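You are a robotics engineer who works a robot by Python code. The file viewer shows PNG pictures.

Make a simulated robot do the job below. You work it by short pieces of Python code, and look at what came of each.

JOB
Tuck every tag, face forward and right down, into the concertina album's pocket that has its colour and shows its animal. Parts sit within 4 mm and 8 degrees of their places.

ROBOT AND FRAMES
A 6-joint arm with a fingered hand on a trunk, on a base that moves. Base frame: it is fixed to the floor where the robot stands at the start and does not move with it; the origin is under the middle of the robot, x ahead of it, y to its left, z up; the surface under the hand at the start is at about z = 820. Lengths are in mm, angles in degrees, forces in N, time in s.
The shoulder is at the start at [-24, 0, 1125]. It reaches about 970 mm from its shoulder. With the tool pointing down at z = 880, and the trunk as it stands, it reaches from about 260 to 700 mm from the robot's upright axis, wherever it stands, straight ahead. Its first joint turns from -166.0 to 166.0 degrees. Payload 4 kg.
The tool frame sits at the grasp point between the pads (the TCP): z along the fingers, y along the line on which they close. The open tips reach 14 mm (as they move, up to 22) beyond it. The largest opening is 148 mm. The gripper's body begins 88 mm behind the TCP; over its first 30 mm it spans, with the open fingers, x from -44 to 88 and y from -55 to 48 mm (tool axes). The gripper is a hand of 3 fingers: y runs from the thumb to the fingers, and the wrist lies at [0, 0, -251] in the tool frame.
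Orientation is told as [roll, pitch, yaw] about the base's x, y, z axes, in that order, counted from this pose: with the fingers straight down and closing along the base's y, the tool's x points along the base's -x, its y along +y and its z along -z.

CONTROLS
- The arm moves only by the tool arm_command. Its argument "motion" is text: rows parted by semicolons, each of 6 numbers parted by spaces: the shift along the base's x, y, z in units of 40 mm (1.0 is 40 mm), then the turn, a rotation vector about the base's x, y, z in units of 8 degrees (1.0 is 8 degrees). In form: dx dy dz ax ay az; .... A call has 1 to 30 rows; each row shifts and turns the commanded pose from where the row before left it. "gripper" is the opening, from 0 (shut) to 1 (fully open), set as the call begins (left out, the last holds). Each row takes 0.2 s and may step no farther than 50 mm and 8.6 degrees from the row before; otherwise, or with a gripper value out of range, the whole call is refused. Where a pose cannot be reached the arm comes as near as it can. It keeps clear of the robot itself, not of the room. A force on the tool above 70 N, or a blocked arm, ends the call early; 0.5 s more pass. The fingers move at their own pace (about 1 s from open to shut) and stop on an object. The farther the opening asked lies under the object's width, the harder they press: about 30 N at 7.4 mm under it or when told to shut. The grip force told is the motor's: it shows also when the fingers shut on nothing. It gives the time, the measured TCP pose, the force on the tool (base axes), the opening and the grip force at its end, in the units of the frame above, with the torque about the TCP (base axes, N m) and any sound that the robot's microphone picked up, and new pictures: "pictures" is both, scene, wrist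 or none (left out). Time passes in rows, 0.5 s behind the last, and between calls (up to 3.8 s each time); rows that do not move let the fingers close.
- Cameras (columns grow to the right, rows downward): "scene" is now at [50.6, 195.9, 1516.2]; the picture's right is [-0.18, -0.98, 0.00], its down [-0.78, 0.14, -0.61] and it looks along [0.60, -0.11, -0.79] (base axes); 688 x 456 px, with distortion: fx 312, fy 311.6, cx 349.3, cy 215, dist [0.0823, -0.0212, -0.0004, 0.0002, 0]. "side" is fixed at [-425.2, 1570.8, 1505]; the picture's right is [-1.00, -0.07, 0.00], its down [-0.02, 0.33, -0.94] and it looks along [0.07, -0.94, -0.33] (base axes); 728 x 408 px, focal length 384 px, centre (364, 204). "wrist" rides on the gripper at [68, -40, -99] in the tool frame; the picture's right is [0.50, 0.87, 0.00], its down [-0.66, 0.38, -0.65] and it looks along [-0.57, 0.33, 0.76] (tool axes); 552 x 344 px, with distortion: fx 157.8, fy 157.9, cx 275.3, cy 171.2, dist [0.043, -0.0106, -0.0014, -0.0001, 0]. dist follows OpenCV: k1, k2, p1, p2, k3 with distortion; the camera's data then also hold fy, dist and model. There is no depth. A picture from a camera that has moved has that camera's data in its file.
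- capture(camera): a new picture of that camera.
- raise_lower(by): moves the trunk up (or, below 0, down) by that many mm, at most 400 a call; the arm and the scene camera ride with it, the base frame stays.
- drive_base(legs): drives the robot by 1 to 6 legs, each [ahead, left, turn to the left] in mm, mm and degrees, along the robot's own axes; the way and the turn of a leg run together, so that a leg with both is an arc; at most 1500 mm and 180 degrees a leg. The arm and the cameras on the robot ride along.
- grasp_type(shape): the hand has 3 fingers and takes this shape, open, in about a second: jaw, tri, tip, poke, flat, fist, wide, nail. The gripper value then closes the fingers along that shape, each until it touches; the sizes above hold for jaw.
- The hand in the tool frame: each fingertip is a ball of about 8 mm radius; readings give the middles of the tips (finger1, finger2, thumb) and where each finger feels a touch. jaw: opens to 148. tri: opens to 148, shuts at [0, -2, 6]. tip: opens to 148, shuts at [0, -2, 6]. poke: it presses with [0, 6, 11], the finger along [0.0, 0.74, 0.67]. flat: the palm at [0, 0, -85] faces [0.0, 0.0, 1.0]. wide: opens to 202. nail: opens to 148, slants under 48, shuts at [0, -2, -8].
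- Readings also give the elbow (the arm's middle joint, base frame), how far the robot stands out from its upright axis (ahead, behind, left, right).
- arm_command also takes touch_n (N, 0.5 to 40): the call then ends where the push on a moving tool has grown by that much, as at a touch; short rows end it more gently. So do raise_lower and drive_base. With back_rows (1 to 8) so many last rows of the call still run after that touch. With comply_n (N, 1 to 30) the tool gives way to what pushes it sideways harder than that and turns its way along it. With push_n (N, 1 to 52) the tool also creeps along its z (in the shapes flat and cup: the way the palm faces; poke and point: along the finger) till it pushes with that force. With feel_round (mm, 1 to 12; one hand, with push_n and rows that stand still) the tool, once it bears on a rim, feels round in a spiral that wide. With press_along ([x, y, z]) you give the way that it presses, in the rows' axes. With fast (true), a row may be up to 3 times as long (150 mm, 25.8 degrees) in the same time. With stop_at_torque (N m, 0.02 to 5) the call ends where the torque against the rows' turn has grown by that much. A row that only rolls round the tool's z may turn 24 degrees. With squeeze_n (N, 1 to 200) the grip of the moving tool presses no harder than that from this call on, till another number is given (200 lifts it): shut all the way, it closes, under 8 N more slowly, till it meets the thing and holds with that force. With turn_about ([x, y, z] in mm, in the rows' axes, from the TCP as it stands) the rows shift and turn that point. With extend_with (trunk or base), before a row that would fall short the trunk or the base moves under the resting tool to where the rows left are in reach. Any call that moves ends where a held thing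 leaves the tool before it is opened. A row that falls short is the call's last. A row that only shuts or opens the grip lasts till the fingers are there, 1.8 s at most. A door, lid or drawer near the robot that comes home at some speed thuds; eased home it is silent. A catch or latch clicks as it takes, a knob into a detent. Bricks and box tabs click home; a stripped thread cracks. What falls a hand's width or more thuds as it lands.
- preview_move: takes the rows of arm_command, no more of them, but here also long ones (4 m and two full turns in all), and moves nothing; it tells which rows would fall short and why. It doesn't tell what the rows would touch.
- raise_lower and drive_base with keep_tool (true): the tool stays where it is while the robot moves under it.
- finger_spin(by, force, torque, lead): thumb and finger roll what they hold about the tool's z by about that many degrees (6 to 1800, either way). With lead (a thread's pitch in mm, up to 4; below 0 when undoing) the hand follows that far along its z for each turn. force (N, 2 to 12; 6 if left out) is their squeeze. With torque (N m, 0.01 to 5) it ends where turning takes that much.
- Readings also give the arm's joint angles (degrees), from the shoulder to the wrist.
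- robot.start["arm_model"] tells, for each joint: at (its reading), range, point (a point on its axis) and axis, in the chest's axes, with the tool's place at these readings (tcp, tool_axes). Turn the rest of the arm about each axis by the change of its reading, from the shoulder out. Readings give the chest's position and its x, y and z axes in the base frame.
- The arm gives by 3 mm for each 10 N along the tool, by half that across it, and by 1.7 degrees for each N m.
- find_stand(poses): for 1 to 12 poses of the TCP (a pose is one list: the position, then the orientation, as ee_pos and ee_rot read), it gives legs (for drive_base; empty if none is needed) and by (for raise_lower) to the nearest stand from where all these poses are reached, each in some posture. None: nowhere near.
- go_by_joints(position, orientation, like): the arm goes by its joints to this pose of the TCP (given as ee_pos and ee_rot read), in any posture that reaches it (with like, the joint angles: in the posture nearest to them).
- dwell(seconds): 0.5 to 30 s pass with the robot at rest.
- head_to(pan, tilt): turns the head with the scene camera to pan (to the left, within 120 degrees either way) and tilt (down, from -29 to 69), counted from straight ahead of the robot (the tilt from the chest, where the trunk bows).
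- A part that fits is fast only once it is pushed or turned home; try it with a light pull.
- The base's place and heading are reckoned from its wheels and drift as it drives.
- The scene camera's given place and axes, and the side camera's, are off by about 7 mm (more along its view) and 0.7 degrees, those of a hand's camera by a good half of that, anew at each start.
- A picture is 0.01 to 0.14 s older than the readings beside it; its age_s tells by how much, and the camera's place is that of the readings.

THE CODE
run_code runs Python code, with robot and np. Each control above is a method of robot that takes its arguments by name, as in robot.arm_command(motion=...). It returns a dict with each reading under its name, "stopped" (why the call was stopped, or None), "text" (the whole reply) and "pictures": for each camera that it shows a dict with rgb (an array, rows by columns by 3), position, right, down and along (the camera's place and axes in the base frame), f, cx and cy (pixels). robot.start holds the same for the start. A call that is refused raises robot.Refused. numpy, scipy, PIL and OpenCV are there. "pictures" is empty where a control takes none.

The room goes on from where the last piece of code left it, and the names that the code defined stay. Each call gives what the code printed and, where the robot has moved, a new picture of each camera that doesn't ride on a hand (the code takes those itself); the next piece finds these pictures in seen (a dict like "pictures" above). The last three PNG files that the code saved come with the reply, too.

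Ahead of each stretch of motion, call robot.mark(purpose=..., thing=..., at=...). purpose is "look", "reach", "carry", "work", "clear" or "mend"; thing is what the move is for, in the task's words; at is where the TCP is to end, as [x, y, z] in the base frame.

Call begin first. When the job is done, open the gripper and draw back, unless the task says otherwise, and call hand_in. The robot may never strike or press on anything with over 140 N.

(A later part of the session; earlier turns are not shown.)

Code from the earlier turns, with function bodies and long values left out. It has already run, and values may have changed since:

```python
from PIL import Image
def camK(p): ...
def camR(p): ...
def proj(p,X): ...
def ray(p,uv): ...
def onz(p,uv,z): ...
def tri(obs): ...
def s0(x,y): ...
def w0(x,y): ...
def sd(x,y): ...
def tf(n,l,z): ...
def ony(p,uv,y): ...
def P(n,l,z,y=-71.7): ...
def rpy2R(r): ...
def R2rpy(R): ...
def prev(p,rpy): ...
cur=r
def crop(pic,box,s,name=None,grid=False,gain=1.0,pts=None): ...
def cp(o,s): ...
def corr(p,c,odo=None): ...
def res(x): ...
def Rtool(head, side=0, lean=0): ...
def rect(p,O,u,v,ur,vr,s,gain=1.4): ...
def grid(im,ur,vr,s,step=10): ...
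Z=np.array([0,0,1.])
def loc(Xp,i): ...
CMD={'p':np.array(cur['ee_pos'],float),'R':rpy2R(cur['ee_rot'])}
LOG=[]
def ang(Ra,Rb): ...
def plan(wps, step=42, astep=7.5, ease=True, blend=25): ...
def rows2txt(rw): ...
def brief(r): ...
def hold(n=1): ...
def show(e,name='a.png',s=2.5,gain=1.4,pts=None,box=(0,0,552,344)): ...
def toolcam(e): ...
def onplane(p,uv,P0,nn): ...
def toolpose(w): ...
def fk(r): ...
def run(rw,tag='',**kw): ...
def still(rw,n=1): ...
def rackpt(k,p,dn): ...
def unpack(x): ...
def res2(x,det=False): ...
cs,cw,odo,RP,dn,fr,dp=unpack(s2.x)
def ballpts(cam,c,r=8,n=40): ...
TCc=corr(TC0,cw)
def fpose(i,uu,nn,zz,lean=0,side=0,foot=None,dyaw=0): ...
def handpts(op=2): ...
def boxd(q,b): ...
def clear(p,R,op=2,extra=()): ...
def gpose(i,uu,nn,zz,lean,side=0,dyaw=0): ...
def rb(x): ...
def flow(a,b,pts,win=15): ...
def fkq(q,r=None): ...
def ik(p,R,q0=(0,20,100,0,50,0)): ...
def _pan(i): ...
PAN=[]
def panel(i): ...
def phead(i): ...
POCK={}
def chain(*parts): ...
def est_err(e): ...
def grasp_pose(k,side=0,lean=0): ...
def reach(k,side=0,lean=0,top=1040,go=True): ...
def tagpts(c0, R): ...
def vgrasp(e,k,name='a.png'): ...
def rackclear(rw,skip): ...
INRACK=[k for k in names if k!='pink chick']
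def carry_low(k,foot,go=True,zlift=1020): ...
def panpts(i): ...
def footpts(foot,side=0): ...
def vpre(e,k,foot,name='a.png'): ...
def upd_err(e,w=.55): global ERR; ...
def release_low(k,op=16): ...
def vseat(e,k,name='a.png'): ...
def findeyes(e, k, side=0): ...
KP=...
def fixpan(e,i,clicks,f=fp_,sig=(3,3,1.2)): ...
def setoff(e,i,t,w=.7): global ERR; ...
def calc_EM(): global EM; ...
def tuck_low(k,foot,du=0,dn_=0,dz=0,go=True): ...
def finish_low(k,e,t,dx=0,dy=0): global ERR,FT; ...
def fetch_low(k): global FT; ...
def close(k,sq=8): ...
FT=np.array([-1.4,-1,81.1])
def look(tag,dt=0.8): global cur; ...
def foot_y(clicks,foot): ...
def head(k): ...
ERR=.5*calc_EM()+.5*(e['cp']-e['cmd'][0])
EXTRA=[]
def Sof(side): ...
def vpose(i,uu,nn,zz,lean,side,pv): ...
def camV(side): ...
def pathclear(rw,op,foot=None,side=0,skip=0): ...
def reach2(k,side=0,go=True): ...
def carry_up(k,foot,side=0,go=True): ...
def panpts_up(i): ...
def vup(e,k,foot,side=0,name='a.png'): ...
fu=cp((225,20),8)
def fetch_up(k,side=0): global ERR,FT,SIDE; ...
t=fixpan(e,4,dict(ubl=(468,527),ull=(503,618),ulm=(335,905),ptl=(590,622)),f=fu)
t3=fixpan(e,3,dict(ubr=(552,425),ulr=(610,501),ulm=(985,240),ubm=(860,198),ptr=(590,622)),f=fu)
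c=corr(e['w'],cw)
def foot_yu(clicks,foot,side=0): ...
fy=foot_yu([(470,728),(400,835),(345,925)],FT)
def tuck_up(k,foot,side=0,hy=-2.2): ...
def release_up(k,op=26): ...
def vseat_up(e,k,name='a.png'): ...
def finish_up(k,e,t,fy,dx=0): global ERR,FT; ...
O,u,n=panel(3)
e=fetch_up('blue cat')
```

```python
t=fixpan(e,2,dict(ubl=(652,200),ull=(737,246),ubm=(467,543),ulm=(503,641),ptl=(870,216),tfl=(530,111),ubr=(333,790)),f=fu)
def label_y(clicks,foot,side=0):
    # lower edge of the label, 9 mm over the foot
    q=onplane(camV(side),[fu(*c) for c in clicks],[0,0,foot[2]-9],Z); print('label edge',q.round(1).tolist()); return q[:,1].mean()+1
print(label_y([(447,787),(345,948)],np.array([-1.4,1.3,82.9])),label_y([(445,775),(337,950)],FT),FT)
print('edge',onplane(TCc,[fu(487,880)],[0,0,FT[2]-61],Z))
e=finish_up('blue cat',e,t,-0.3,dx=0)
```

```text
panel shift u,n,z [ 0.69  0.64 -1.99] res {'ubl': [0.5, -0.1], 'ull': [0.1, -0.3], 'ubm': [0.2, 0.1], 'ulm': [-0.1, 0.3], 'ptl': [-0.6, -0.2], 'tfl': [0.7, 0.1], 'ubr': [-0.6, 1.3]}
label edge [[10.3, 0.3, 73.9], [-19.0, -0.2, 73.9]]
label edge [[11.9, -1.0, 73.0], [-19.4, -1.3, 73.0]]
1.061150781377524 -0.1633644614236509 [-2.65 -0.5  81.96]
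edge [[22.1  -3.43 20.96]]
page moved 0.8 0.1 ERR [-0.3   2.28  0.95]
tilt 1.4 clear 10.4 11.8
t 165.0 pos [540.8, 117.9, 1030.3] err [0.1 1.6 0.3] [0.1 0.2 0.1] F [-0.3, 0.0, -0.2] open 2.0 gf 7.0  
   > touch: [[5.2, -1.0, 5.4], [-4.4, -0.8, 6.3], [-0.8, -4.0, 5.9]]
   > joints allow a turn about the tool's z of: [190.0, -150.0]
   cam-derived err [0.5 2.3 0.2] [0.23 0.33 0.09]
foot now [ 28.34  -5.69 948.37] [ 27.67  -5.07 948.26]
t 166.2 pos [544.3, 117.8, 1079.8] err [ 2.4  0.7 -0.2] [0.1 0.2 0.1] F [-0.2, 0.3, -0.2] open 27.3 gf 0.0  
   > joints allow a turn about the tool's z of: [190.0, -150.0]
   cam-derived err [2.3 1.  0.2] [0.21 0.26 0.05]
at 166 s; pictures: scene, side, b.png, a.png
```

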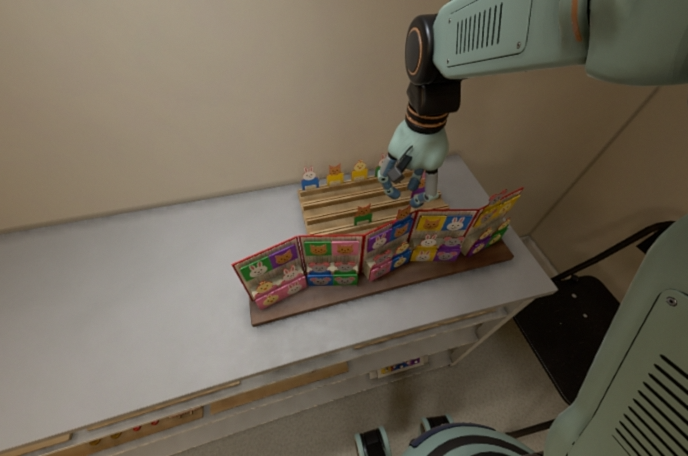

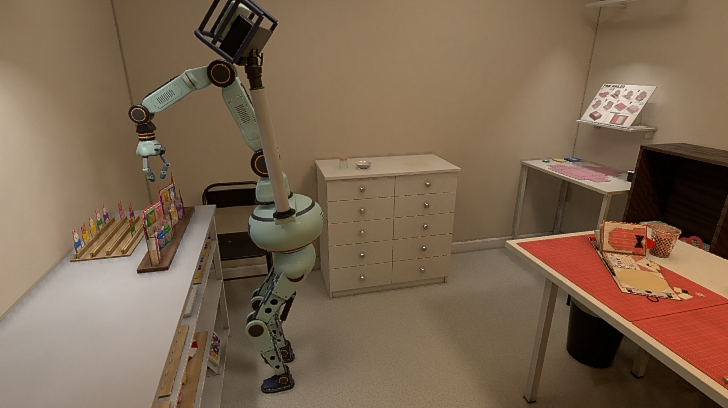

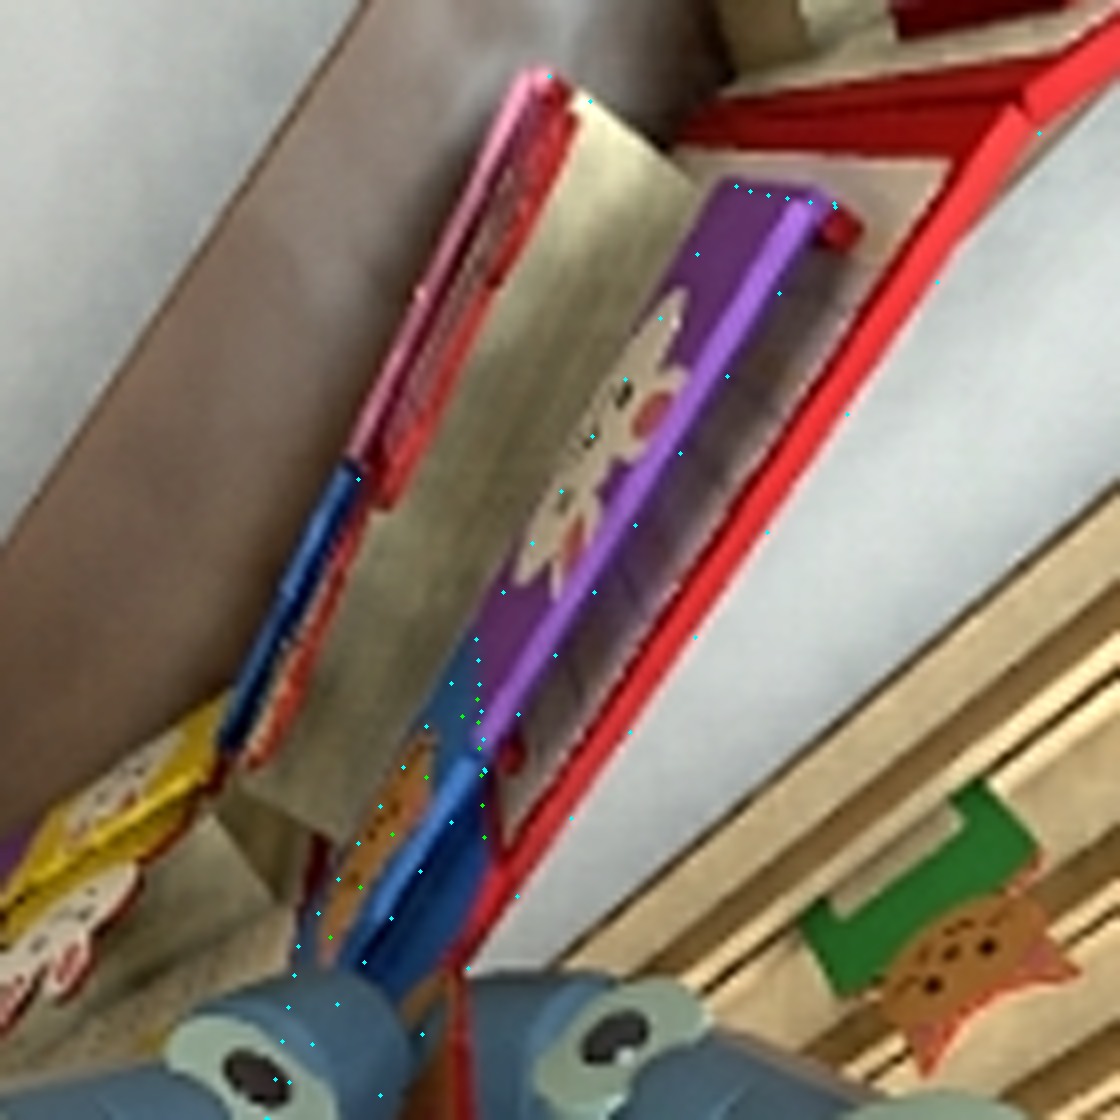

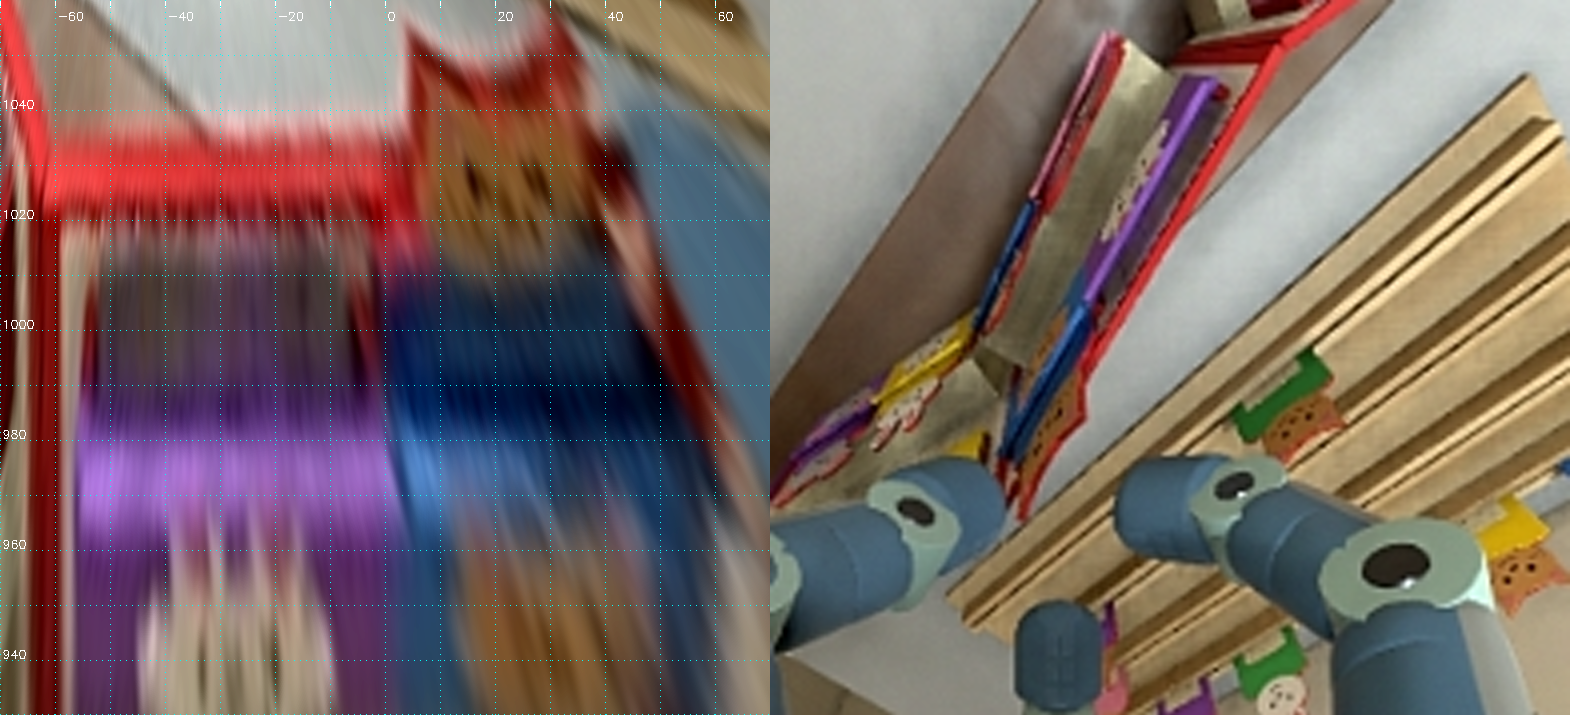

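```python
def vscene(s,name='b.png',pans=range(5),sc=2.1,rows_=((-7,(930,1070)),(-28,(830,970)))):
    c=corr(s,cs); out=[]
    for nn,vr in rows_:
        out.append(np.hstack([grid(rect(c,panel(i)[0]+nn*panel(i)[2],panel(i)[1],Z,(-70,70),vr,sc,1.6),(-70,70),vr,sc,20) for i in pans]))
    Image.fromarray(np.vstack(out)).save(name)
vscene(e['s'])
e=fetch_up('green cat')
```

```text
green cat top 1045 rows 11 clear 37.6 25.0
t 168.8 pos [637.4, 194.9, 908.0] err [ 2.9  1.9 -0.7] [-0.1  0.3  0.2] F [-0.1, -0.6, -0.1] open 31.6 gf 0.0  
   > joints allow a turn about the tool's z of: [170.0, -170.0]
   cam-derived err [ 2.9  1.8 -0.1] [-0.07  0.24  0.22]
green cat offset l,n -0.5 0.0 score 0.54 head in tool [-0.38 -3.72  7.84]
t 170.5 pos [637.5, 194.8, 908.5] err [ 3.   1.8 -0.2] [0.  0.2 0.2] F [-0.3, 0.1, 1.3] open 1.6 gf 7.5  
   > mean force: [0.0, 0.08, 0.16]
   > touch: [[4.9, 0.3, 6.5], [-4.5, 0.5, 6.2], [-0.8, -3.1, 6.4]]
   > joints allow a turn about the tool's z of: [170.0, -170.0]
   cam-derived err [2.9 1.7 0.3] [-0.04  0.17  0.23]
[[7.2, 5.1, 6.4], [-7.1, 4.3, 6.2], [-0.2, -9.0, 6.3]]
green cat zt 1032 rows 12 clear 23.3 14.9 rack 139.7
t 173.4 pos [464.8, 285.6, 1094.9] err [ 1.6  2.8 -1.8] [-0.   0.2 -0.1] F [0.1, 0.3, -0.2] open 0.3 gf 8.1  
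   > touch: [[2.9, 2.1, 6.3], [-3.1, 2.6, 5.5], [0.7, -3.0, 5.6]]
   > joints allow a turn about the tool's z of: [130.0, -210.0]
   cam-derived err [ 0.6  5.1 -1.7] [ 0.09  0.11 -0.12]
at 173 s; pictures: scene, side, b.png, c.png, a.png
```

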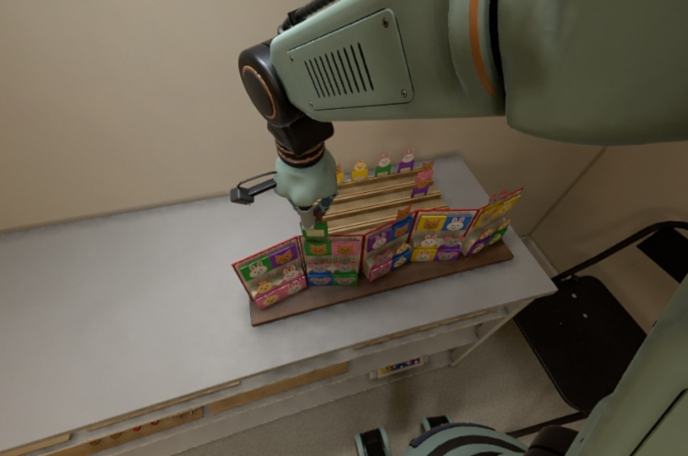

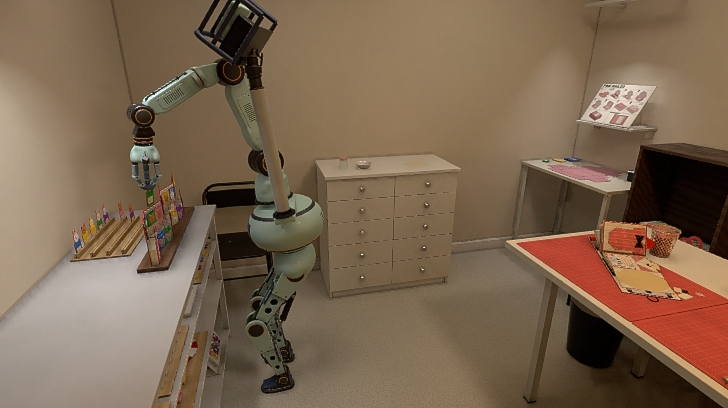

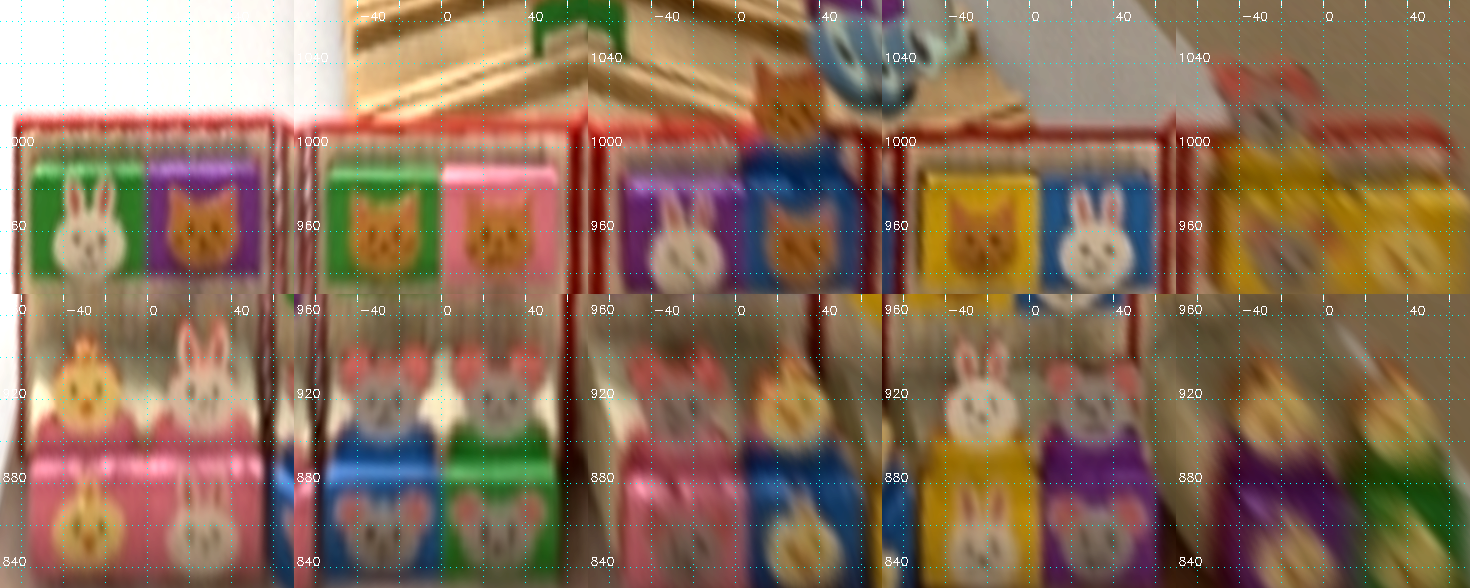

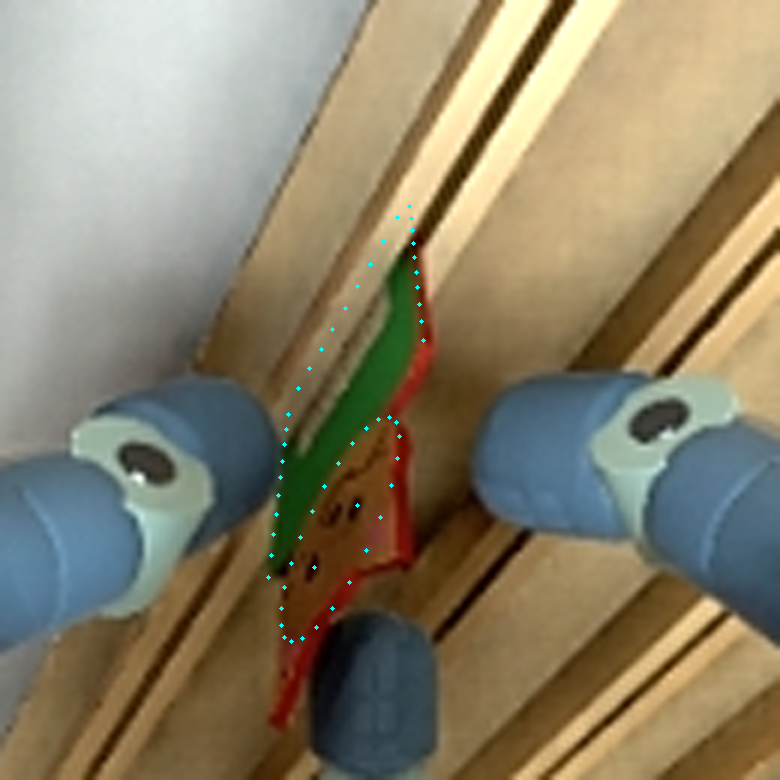

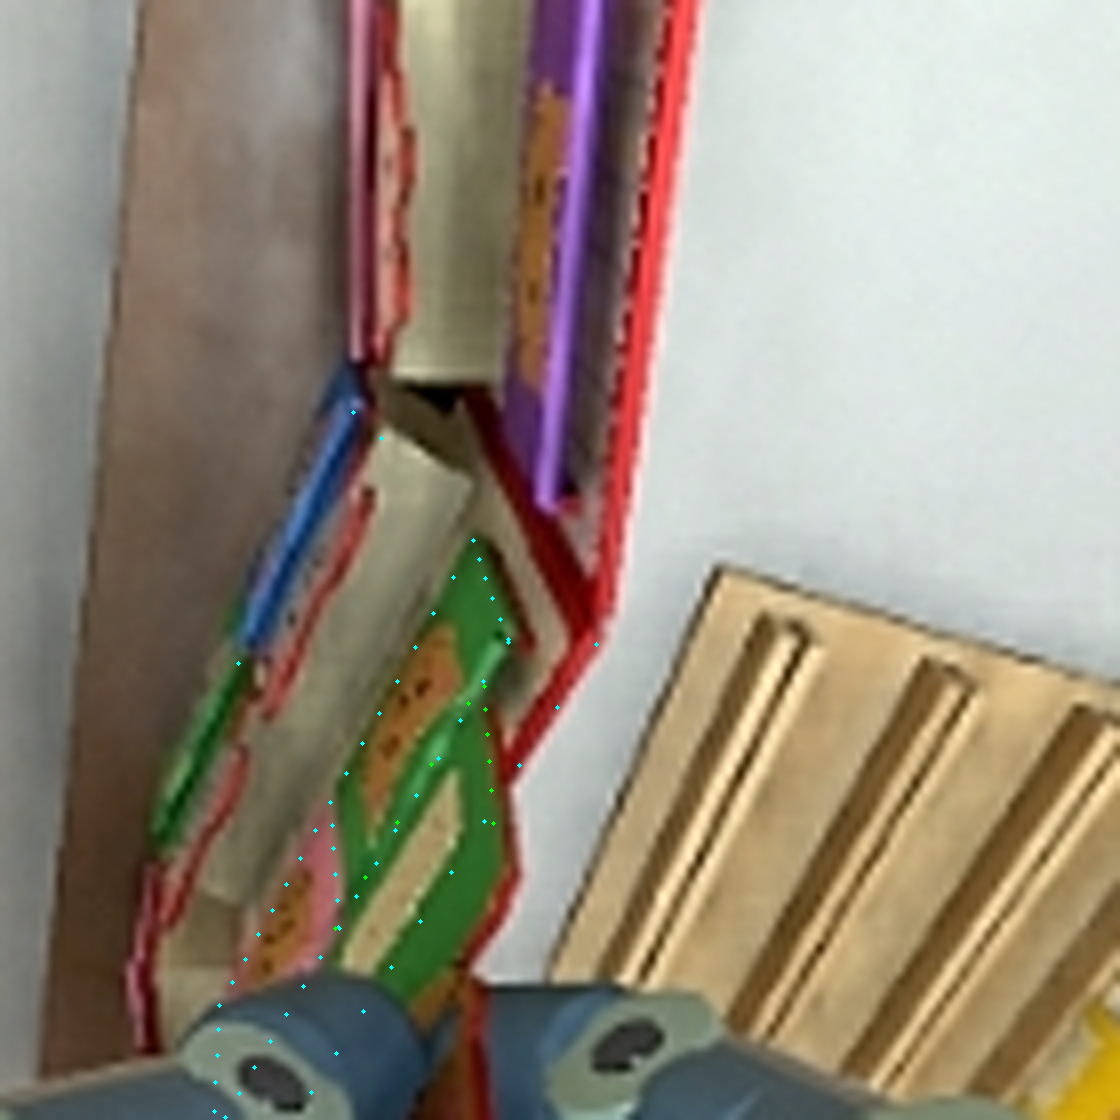

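```python
import inspect
vup(e,'green cat',FT,SIDE)
print(KP)
```

```text
{'tfl': (-55.6, -24.5, 900.7), 'tbl': (-55.8, -4.5, 901), 'tfr': (55.6, -24.5, 900.7), 'ubl': (-55.8, -8.3, 939.8), 'ubm': (0, -8.3, 939.8), 'lbl': (-55, -30, 841.5), 'lbm': (0, -30, 841.5), 'lbr': (55, -30, 841.5), 'llm': (0, -30.3, 892), 'lll': (-55.3, -30.3, 892), 'llr': (55.3, -30.3, 892), 'ull': (-56, -8.5, 989.5), 'ulm': (0, -8.5, 989.5), 'ptl': (-65, -1.5, 1004.8), 'ubr': (55.8, -8.3, 939.8), 'ulr': (56, -8.5, 989.5), 'ptr': (65, -1.5, 1004.8)}
at 173 s; pictures: a.png
```

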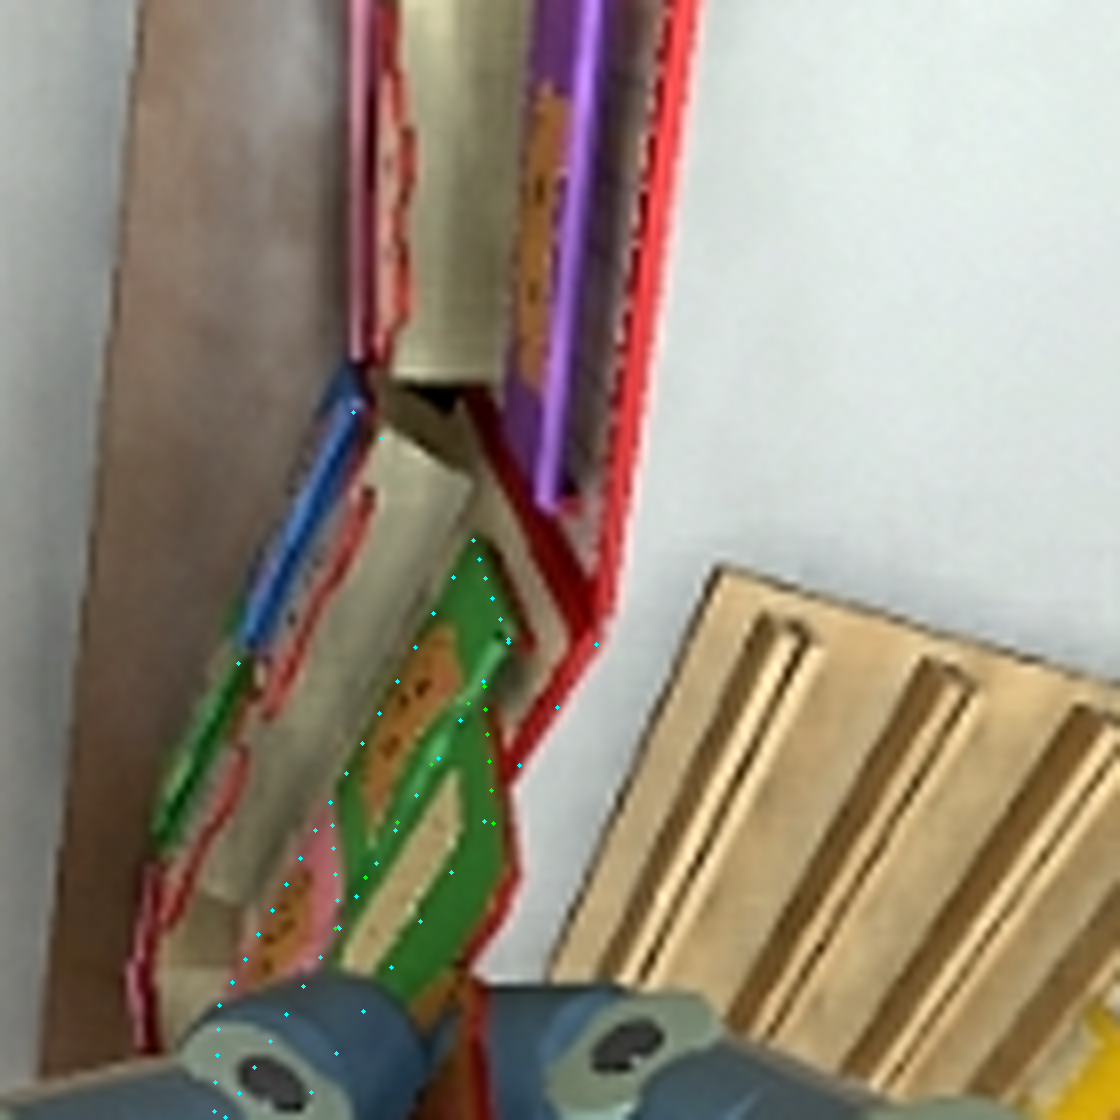

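```python
t=fixpan(e,1,dict(ubl=(476,533),ull=(506,637),ubm=(334,790),ptl=(600,640),tfl=(384,430),llm=(243,652)),f=fu)
fy=label_y([(456,770),(346,945)],FT); print(fy)
print(onplane(camV(0),[fu(509,872),fu(492,700)],[0,FT[1]+1,0],[0,1,0]))
print(footpts(FT)[:12])
```

```text
panel shift u,n,z [-1.11  0.01 -0.59] res {'ubl': [-0.1, 0.2], 'ull': [0.6, -0.7], 'ubm': [-0.2, 0.8], 'ptl': [0.0, -0.6], 'tfl': [-0.0, 0.2], 'llm': [-0.4, 0.7]}
label edge [[13.3, -0.1, 72.8], [-17.9, -0.6, 72.8]]
0.6825745278272493
[[21.04  0.5  28.7 ]
 [22.15  0.5  78.65]]
[[-20.68  -1.5   81.84]
 [-10.68  -1.5   81.84]
 [ -0.68  -1.5   81.84]
 [  9.32  -1.5   81.84]
 [ 19.32  -1.5   81.84]
 [ 23.32  -1.6   78.09]
 [ 23.32  -1.84  69.09]
 [ 23.32  -2.08  60.09]
 [ 23.32  -2.32  51.09]
 [ 23.32  -2.56  42.09]
 [ 23.32  -2.8   33.09]]
at 173 s; pictures: none, as the robot has not moved
```

```python
e=finish_up('green cat',e,t,fy,dx=0); print(cur['text'][:600])
```

```text
page moved 0.1 0.3 ERR [ 1.03  2.78 -0.61]
tilt 2.2 clear 10.2 11.5
t 176.7 pos [484.0, 285.3, 1030.3] err [ 2.2  2.5 -1.1] [ 0.2 -0.1 -0.1] F [-0.1, 0.8, -0.4] open 0.2 gf 8.2  
   > touch: [-, [-3.1, 2.1, 6.2], [0.4, -3.1, 5.6]]
   > joints allow a turn about the tool's z of: [130.0, -200.0]
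   cam-derived err [ 1.7  3.  -1.3] [ 0.11 -0.13 -0.21]
foot now [-27.69  -4.33 948.48] [-28.11  -4.73 948.32]
t 177.9 pos [484.8, 285.3, 1081.5] err [1.5 2.4 0.1] [ 0.1 -0.1 -0.2] F [-0.9, -0.3, -0.1] open 25.7 gf 0.1  
   > joints allow a turn about the tool's z of: [130.0, -200.0]
   cam-derived err [2.2 3.  1.5] [ 0.19 -0.14 -0.11]
time: 177.9
ee_pos: [484.8, 285.3, 1081.5]
ee_rot: [-2.1, 0.1, -85.6]
ft_force: [-0.9, -0.3, -0.1]
ft_torque: [-0.02, 0.02, -0.02]
opening: 25.7
gripper_force: 0.1
shape: jaw
fingertips: [[17.8, 10.1, 5.7], [-18.1, 10.1, 6.4], [-0.3, -20.9, 5.8]]
joint angles: [-24.5, 11.2, 0.0, 101.4, -2.2, 62.1, 34.6]
elbow: [244.6, 84.7, 1469.2]
joints allow a turn about the tool's z of: [130.0, -200.0]
trunk travel left (down, up): [-275.0, 42.0]
robot x, y, heading: [140.7, 11.2, 14.0]
stands out: [466.0, 278.0, 346.0, 260.0]
chest position: [84.8, -2.3, 1129.1]
chest axes: [[0.963, 0.2347, -0.1323], [-0.
at 178 s; pictures: scene, side, b.png, a.png
```

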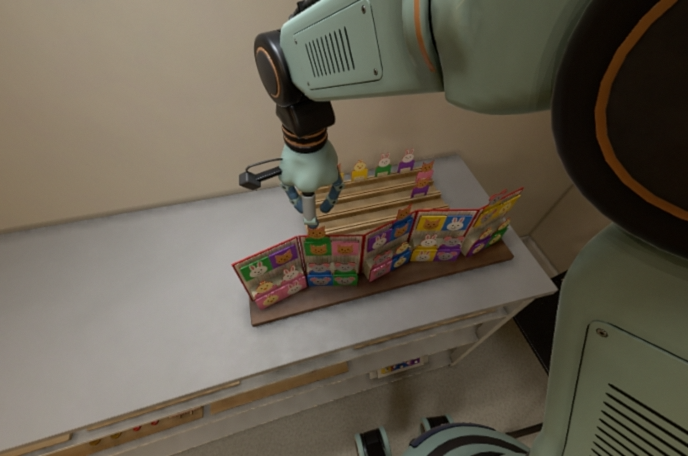

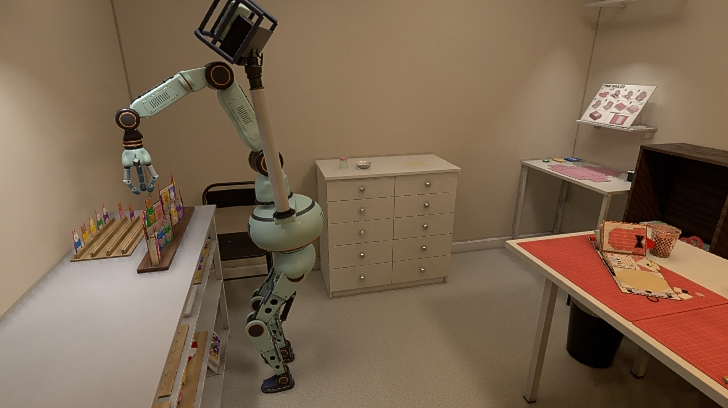

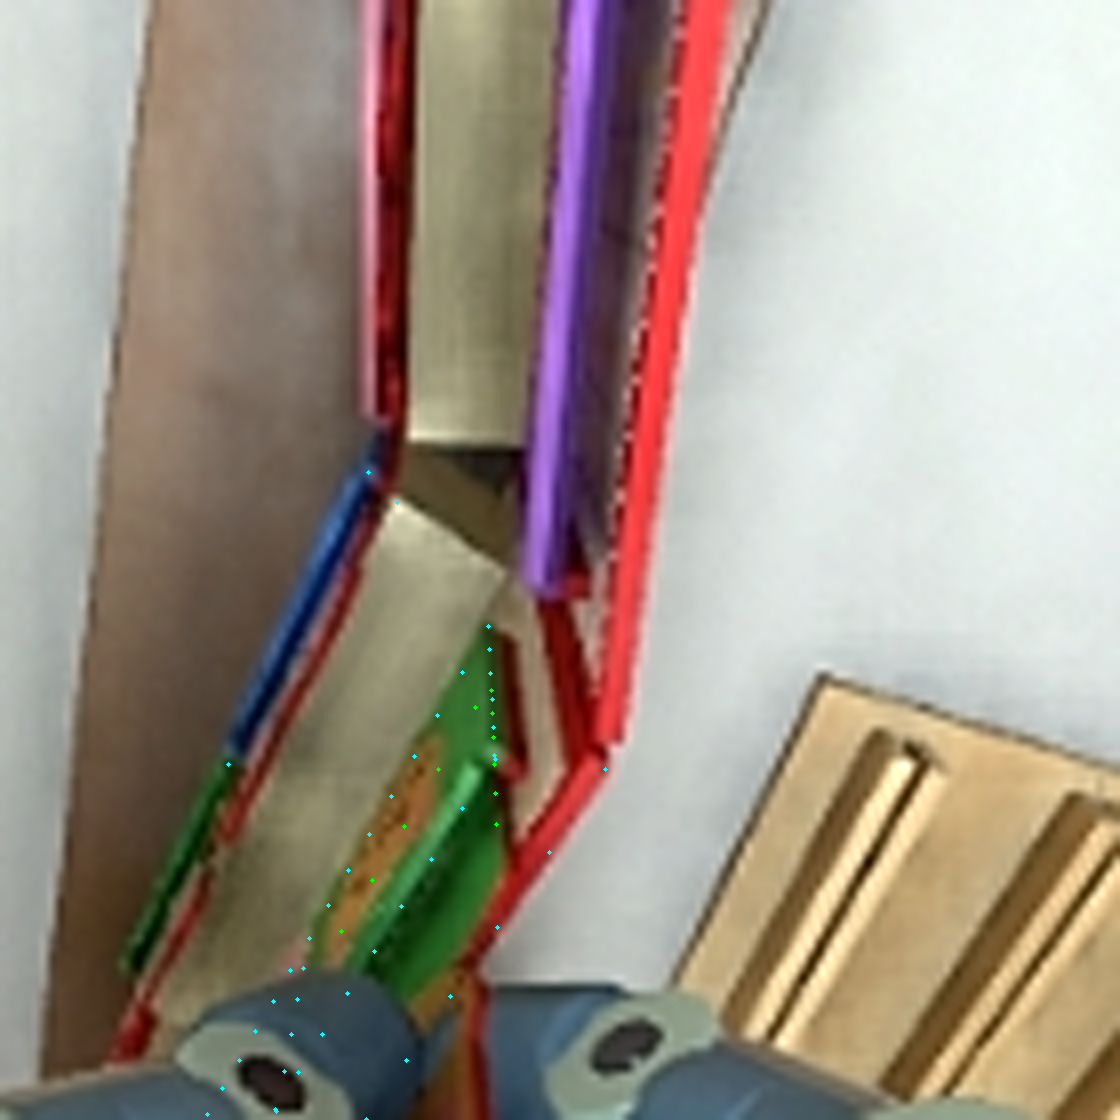

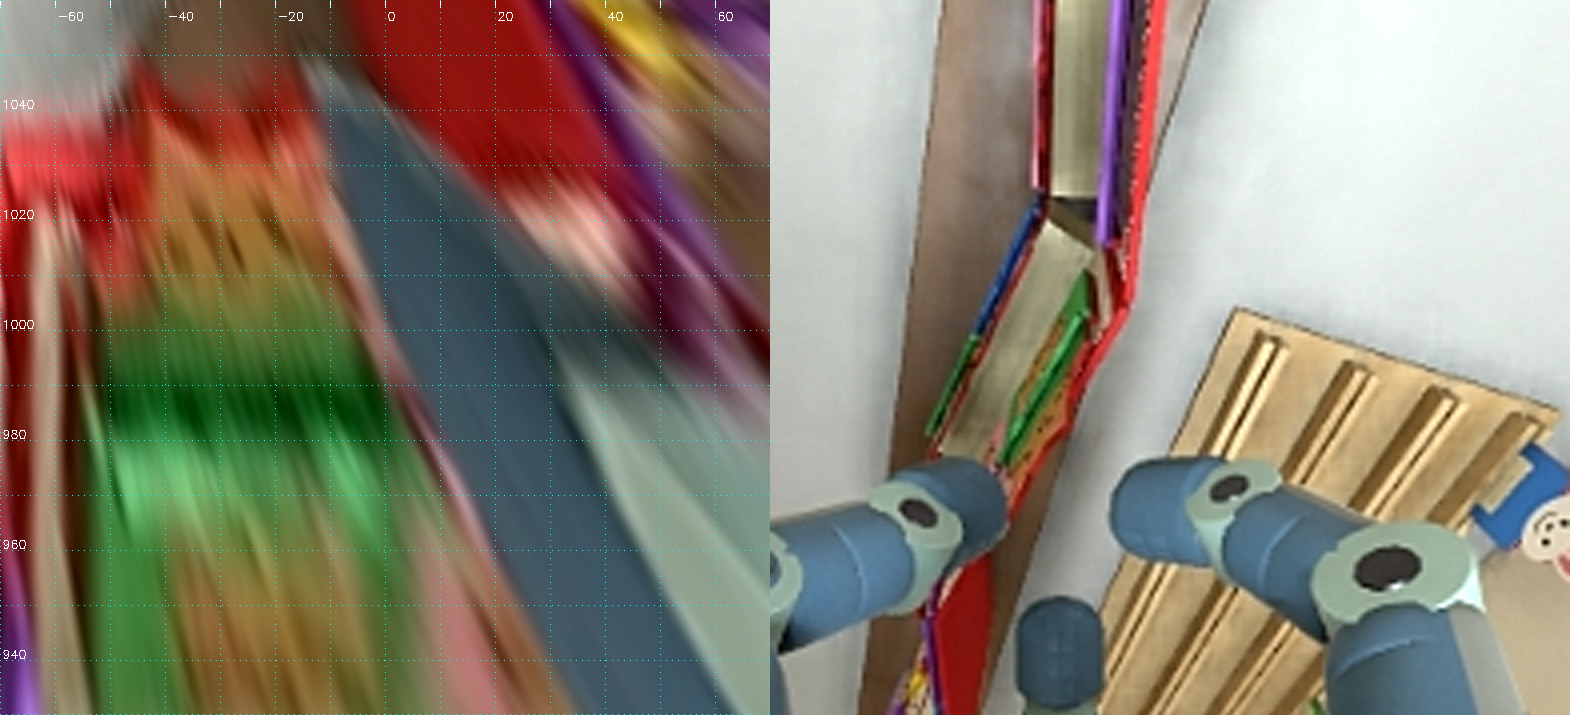

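```python
print(INRACK, POCK['purple cat'], head('purple cat'))
e=fetch_up('purple cat')
```

```text
['purple cat', 'pink cat', 'blue rabbit', 'yellow cat', 'yellow chick', 'green rabbit', 'purple rabbit'] (0, 27.8, 1) [740.3   38.76 900.57]
purple cat top 1045 rows 16 clear 39.9 25.6
t 181.6 pos [744.3, 40.7, 907.7] err [ 3.   3.1 -1.1] [0.2 0.1 0. ] F [0.6, -0.3, -0.1] open 31.9 gf 0.0  
   > joints allow a turn about the tool's z of: [180.0, -150.0]
   cam-derived err [2.9 3.2 0.2] [ 0.26  0.17 -0.1 ]
purple cat offset l,n -0.0 -0.1 score 0.58 head in tool [-0.39 -3.73  7.86]
t 183.1 pos [743.9, 40.5, 908.0] err [ 2.6  2.9 -0.8] [ 0.2  0.1 -0.1] F [0.0, -0.9, -0.2] open 1.5 gf 6.6  
   > mean force: [0.12, 0.11, 0.14]
   > touch: [-, [-4.1, -1.0, 6.5], [0.4, -4.8, 6.4]]
   > joints allow a turn about the tool's z of: [180.0, -150.0]
   cam-derived err [2.5 3.1 0.4] [ 0.25  0.14 -0.11]
[[7.6, 5.2, 6.0], [-5.4, 4.2, 7.0], [-0.1, -10.4, 7.1]]
purple cat zt 1060 rows 18 clear 14.5 14.5 rack 51.8
t 187.2 pos [442.1, 340.9, 1094.5] err [ 0.9  1.5 -2.3] [-0.2  0.3  0.1] F [-0.3, -0.9, -0.3] open 0.7 gf 7.6  
   > touch: [[3.5, 0.7, 5.5], -, [0.1, -3.3, 6.5]]
   > joints allow a turn about the tool's z of: [150.0, -190.0]
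   cam-derived err [ 0.6  1.6 -0.9] [0.08 0.3  0.09]
at 187 s; pictures: scene, side, c.png, a.png
```

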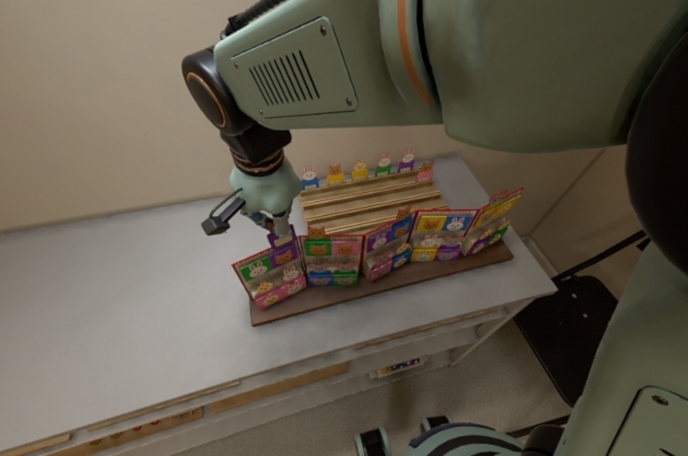

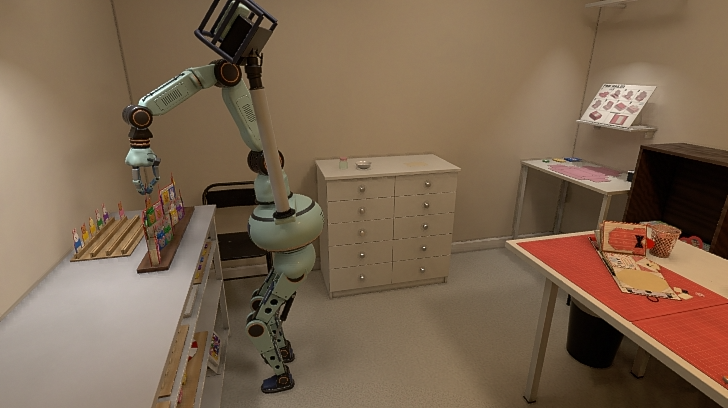

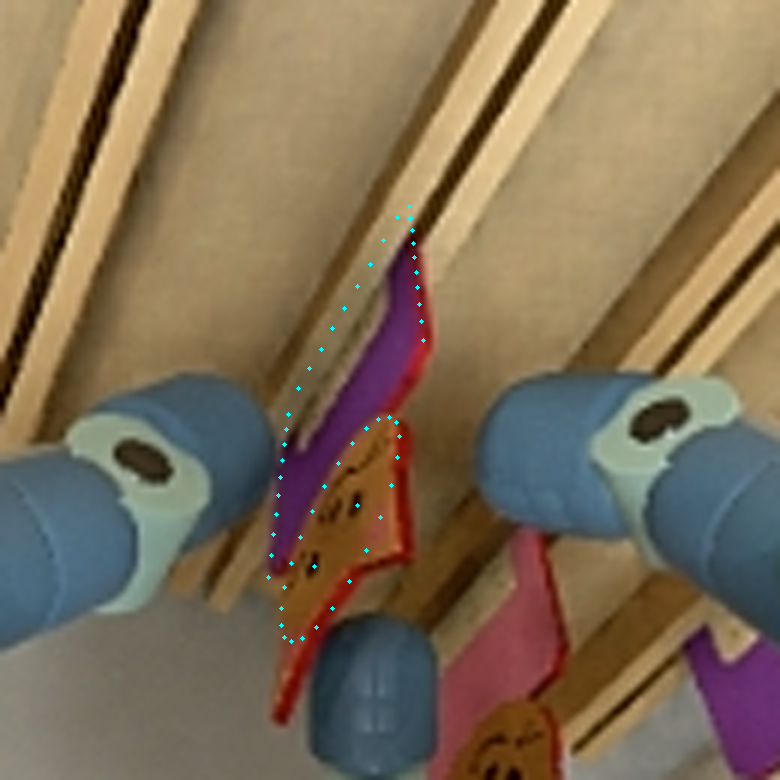

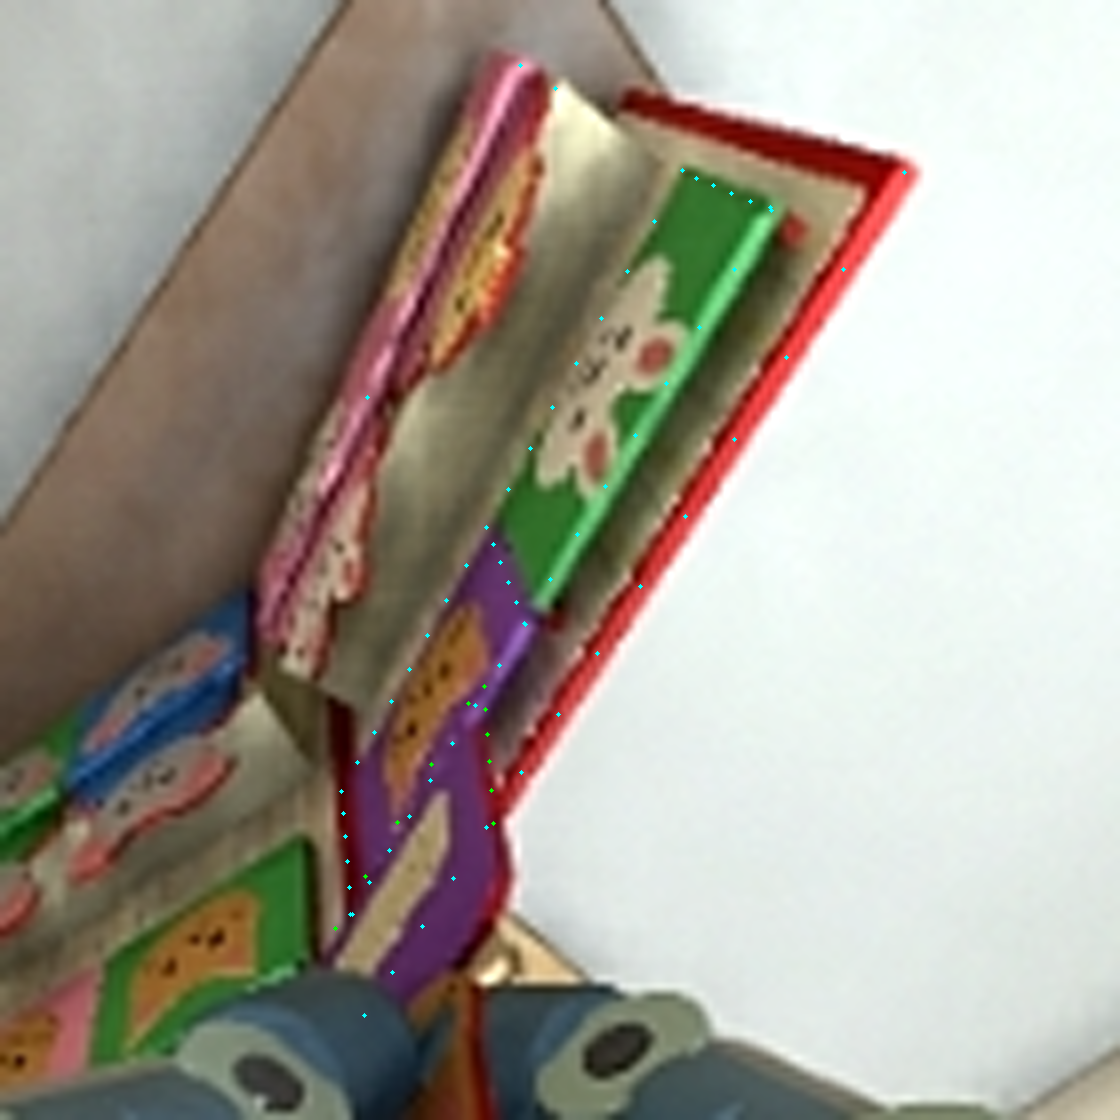

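```python
t=fixpan(e,0,dict(ubl=(683,168),ull=(771,207),ubm=(491,524),ulm=(530,610),ptl=(907,160),tfl=(559,81),llm=(378,392)),f=fu)
print(FT)
fy=label_y([(444,792),(335,965)],FT); print(fy)
print('shoulder',onplane(camV(0),[fu(499,880),fu(475,725)],[0,-1.5,0],[0,1,0]))
print('prev shoulder',onplane(camV(0),[fu(509,872),fu(492,700)],[0,-1.5,0],[0,1,0]))
print('label corners',onplane(camV(0),[fu(444,792),fu(452,850)],[0,-1.,0],[0,1,0]),onplane(camV(0),[fu(456,770),fu(463,833)],[0,-1.,0],[0,1,0]))
eg=[x for x in LOG if x['tag']=='p:green cat'][-1]
a=crop(eg['w'],(255,95,305,150),14,None,gain=1.5); b=crop(e['w'],(255,95,305,150),14,None,gain=1.5)
Image.fromarray(np.hstack([a,b])).save('b.png')
```

```text
panel shift u,n,z [-0.86  0.51 -1.76] res {'ubl': [0.2, -0.3], 'ull': [0.3, -0.8], 'ubm': [-0.1, -0.3], 'ulm': [-0.3, 0.7], 'ptl': [0.1, 0.6], 'tfl': [0.0, 0.3], 'llm': [-0.9, -0.1]}
[-0.69 -0.5  81.86]
label edge [[9.9, 0.1, 72.9], [-21.8, -0.4, 72.9]]
0.8458288523554032
shoulder [[21.65 -1.5  23.71]
 [20.38 -1.5  70.85]]
prev shoulder [[23.42 -1.5  22.38]
 [24.48 -1.5  69.87]]
label corners [[11.47 -1.   68.2 ]
 [12.58 -1.   48.3 ]] [[14.62 -1.   68.89]
 [15.16 -1.   48.2 ]]
at 187 s; pictures: b.png
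```

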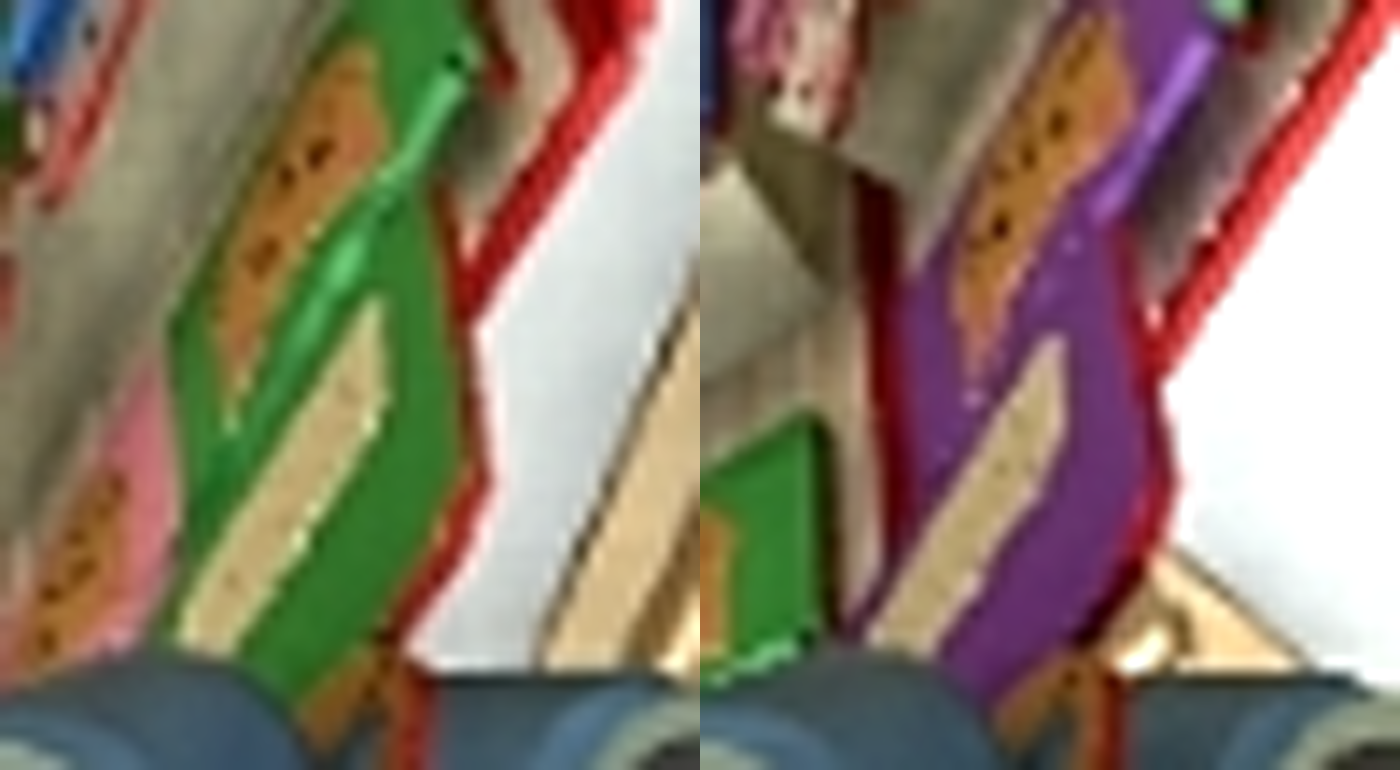

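```python
print(Sof(2))
```

```text
[[ 1.   -0.   -0.03]
 [-0.    1.   -0.  ]
 [ 0.03  0.    1.  ]]
at 187 s; pictures: none, as the robot has not moved
```

```python
SIDE=-2.3; FT=Sof(SIDE)@np.array([-4.3,-.5,81.86]); print(FT)
e=finish_up('purple cat',e,t,fy,dx=0)
```

```text
[-1.01 -0.5  81.97]
page moved -0.5 0.4 ERR [1.14 1.52 0.24]
tilt 2.3 clear 10.1 10.9
t 190.4 pos [457.4, 354.5, 1029.0] err [ 0.5  3.8 -1.7] [ 0.1  0.1 -0. ] F [-0.4, 0.3, -0.5] open 0.7 gf 7.5  
   > touch: [-, -, [0.1, -3.0, 5.4]]
   > joints allow a turn about the tool's z of: [160.0, -180.0]
   cam-derived err [ 3.2  4.1 -1.7] [ 0.33  0.07 -0.13]
foot now [ 25.42  -4.95 947.06] [ 26.24  -2.28 947.01]
t 191.7 pos [460.8, 355.4, 1079.2] err [ 2.6  3.8 -1.5] [ 0.1 -0.  -0. ] F [0.6, 0.7, 0.7] open 26.2 gf 0.0  
   > joints allow a turn about the tool's z of: [150.0, -180.0]
   cam-derived err [3.6 4.2 0.3] [ 0.38 -0.02 -0.23]
at 192 s; pictures: scene, side, b.png, a.png
```

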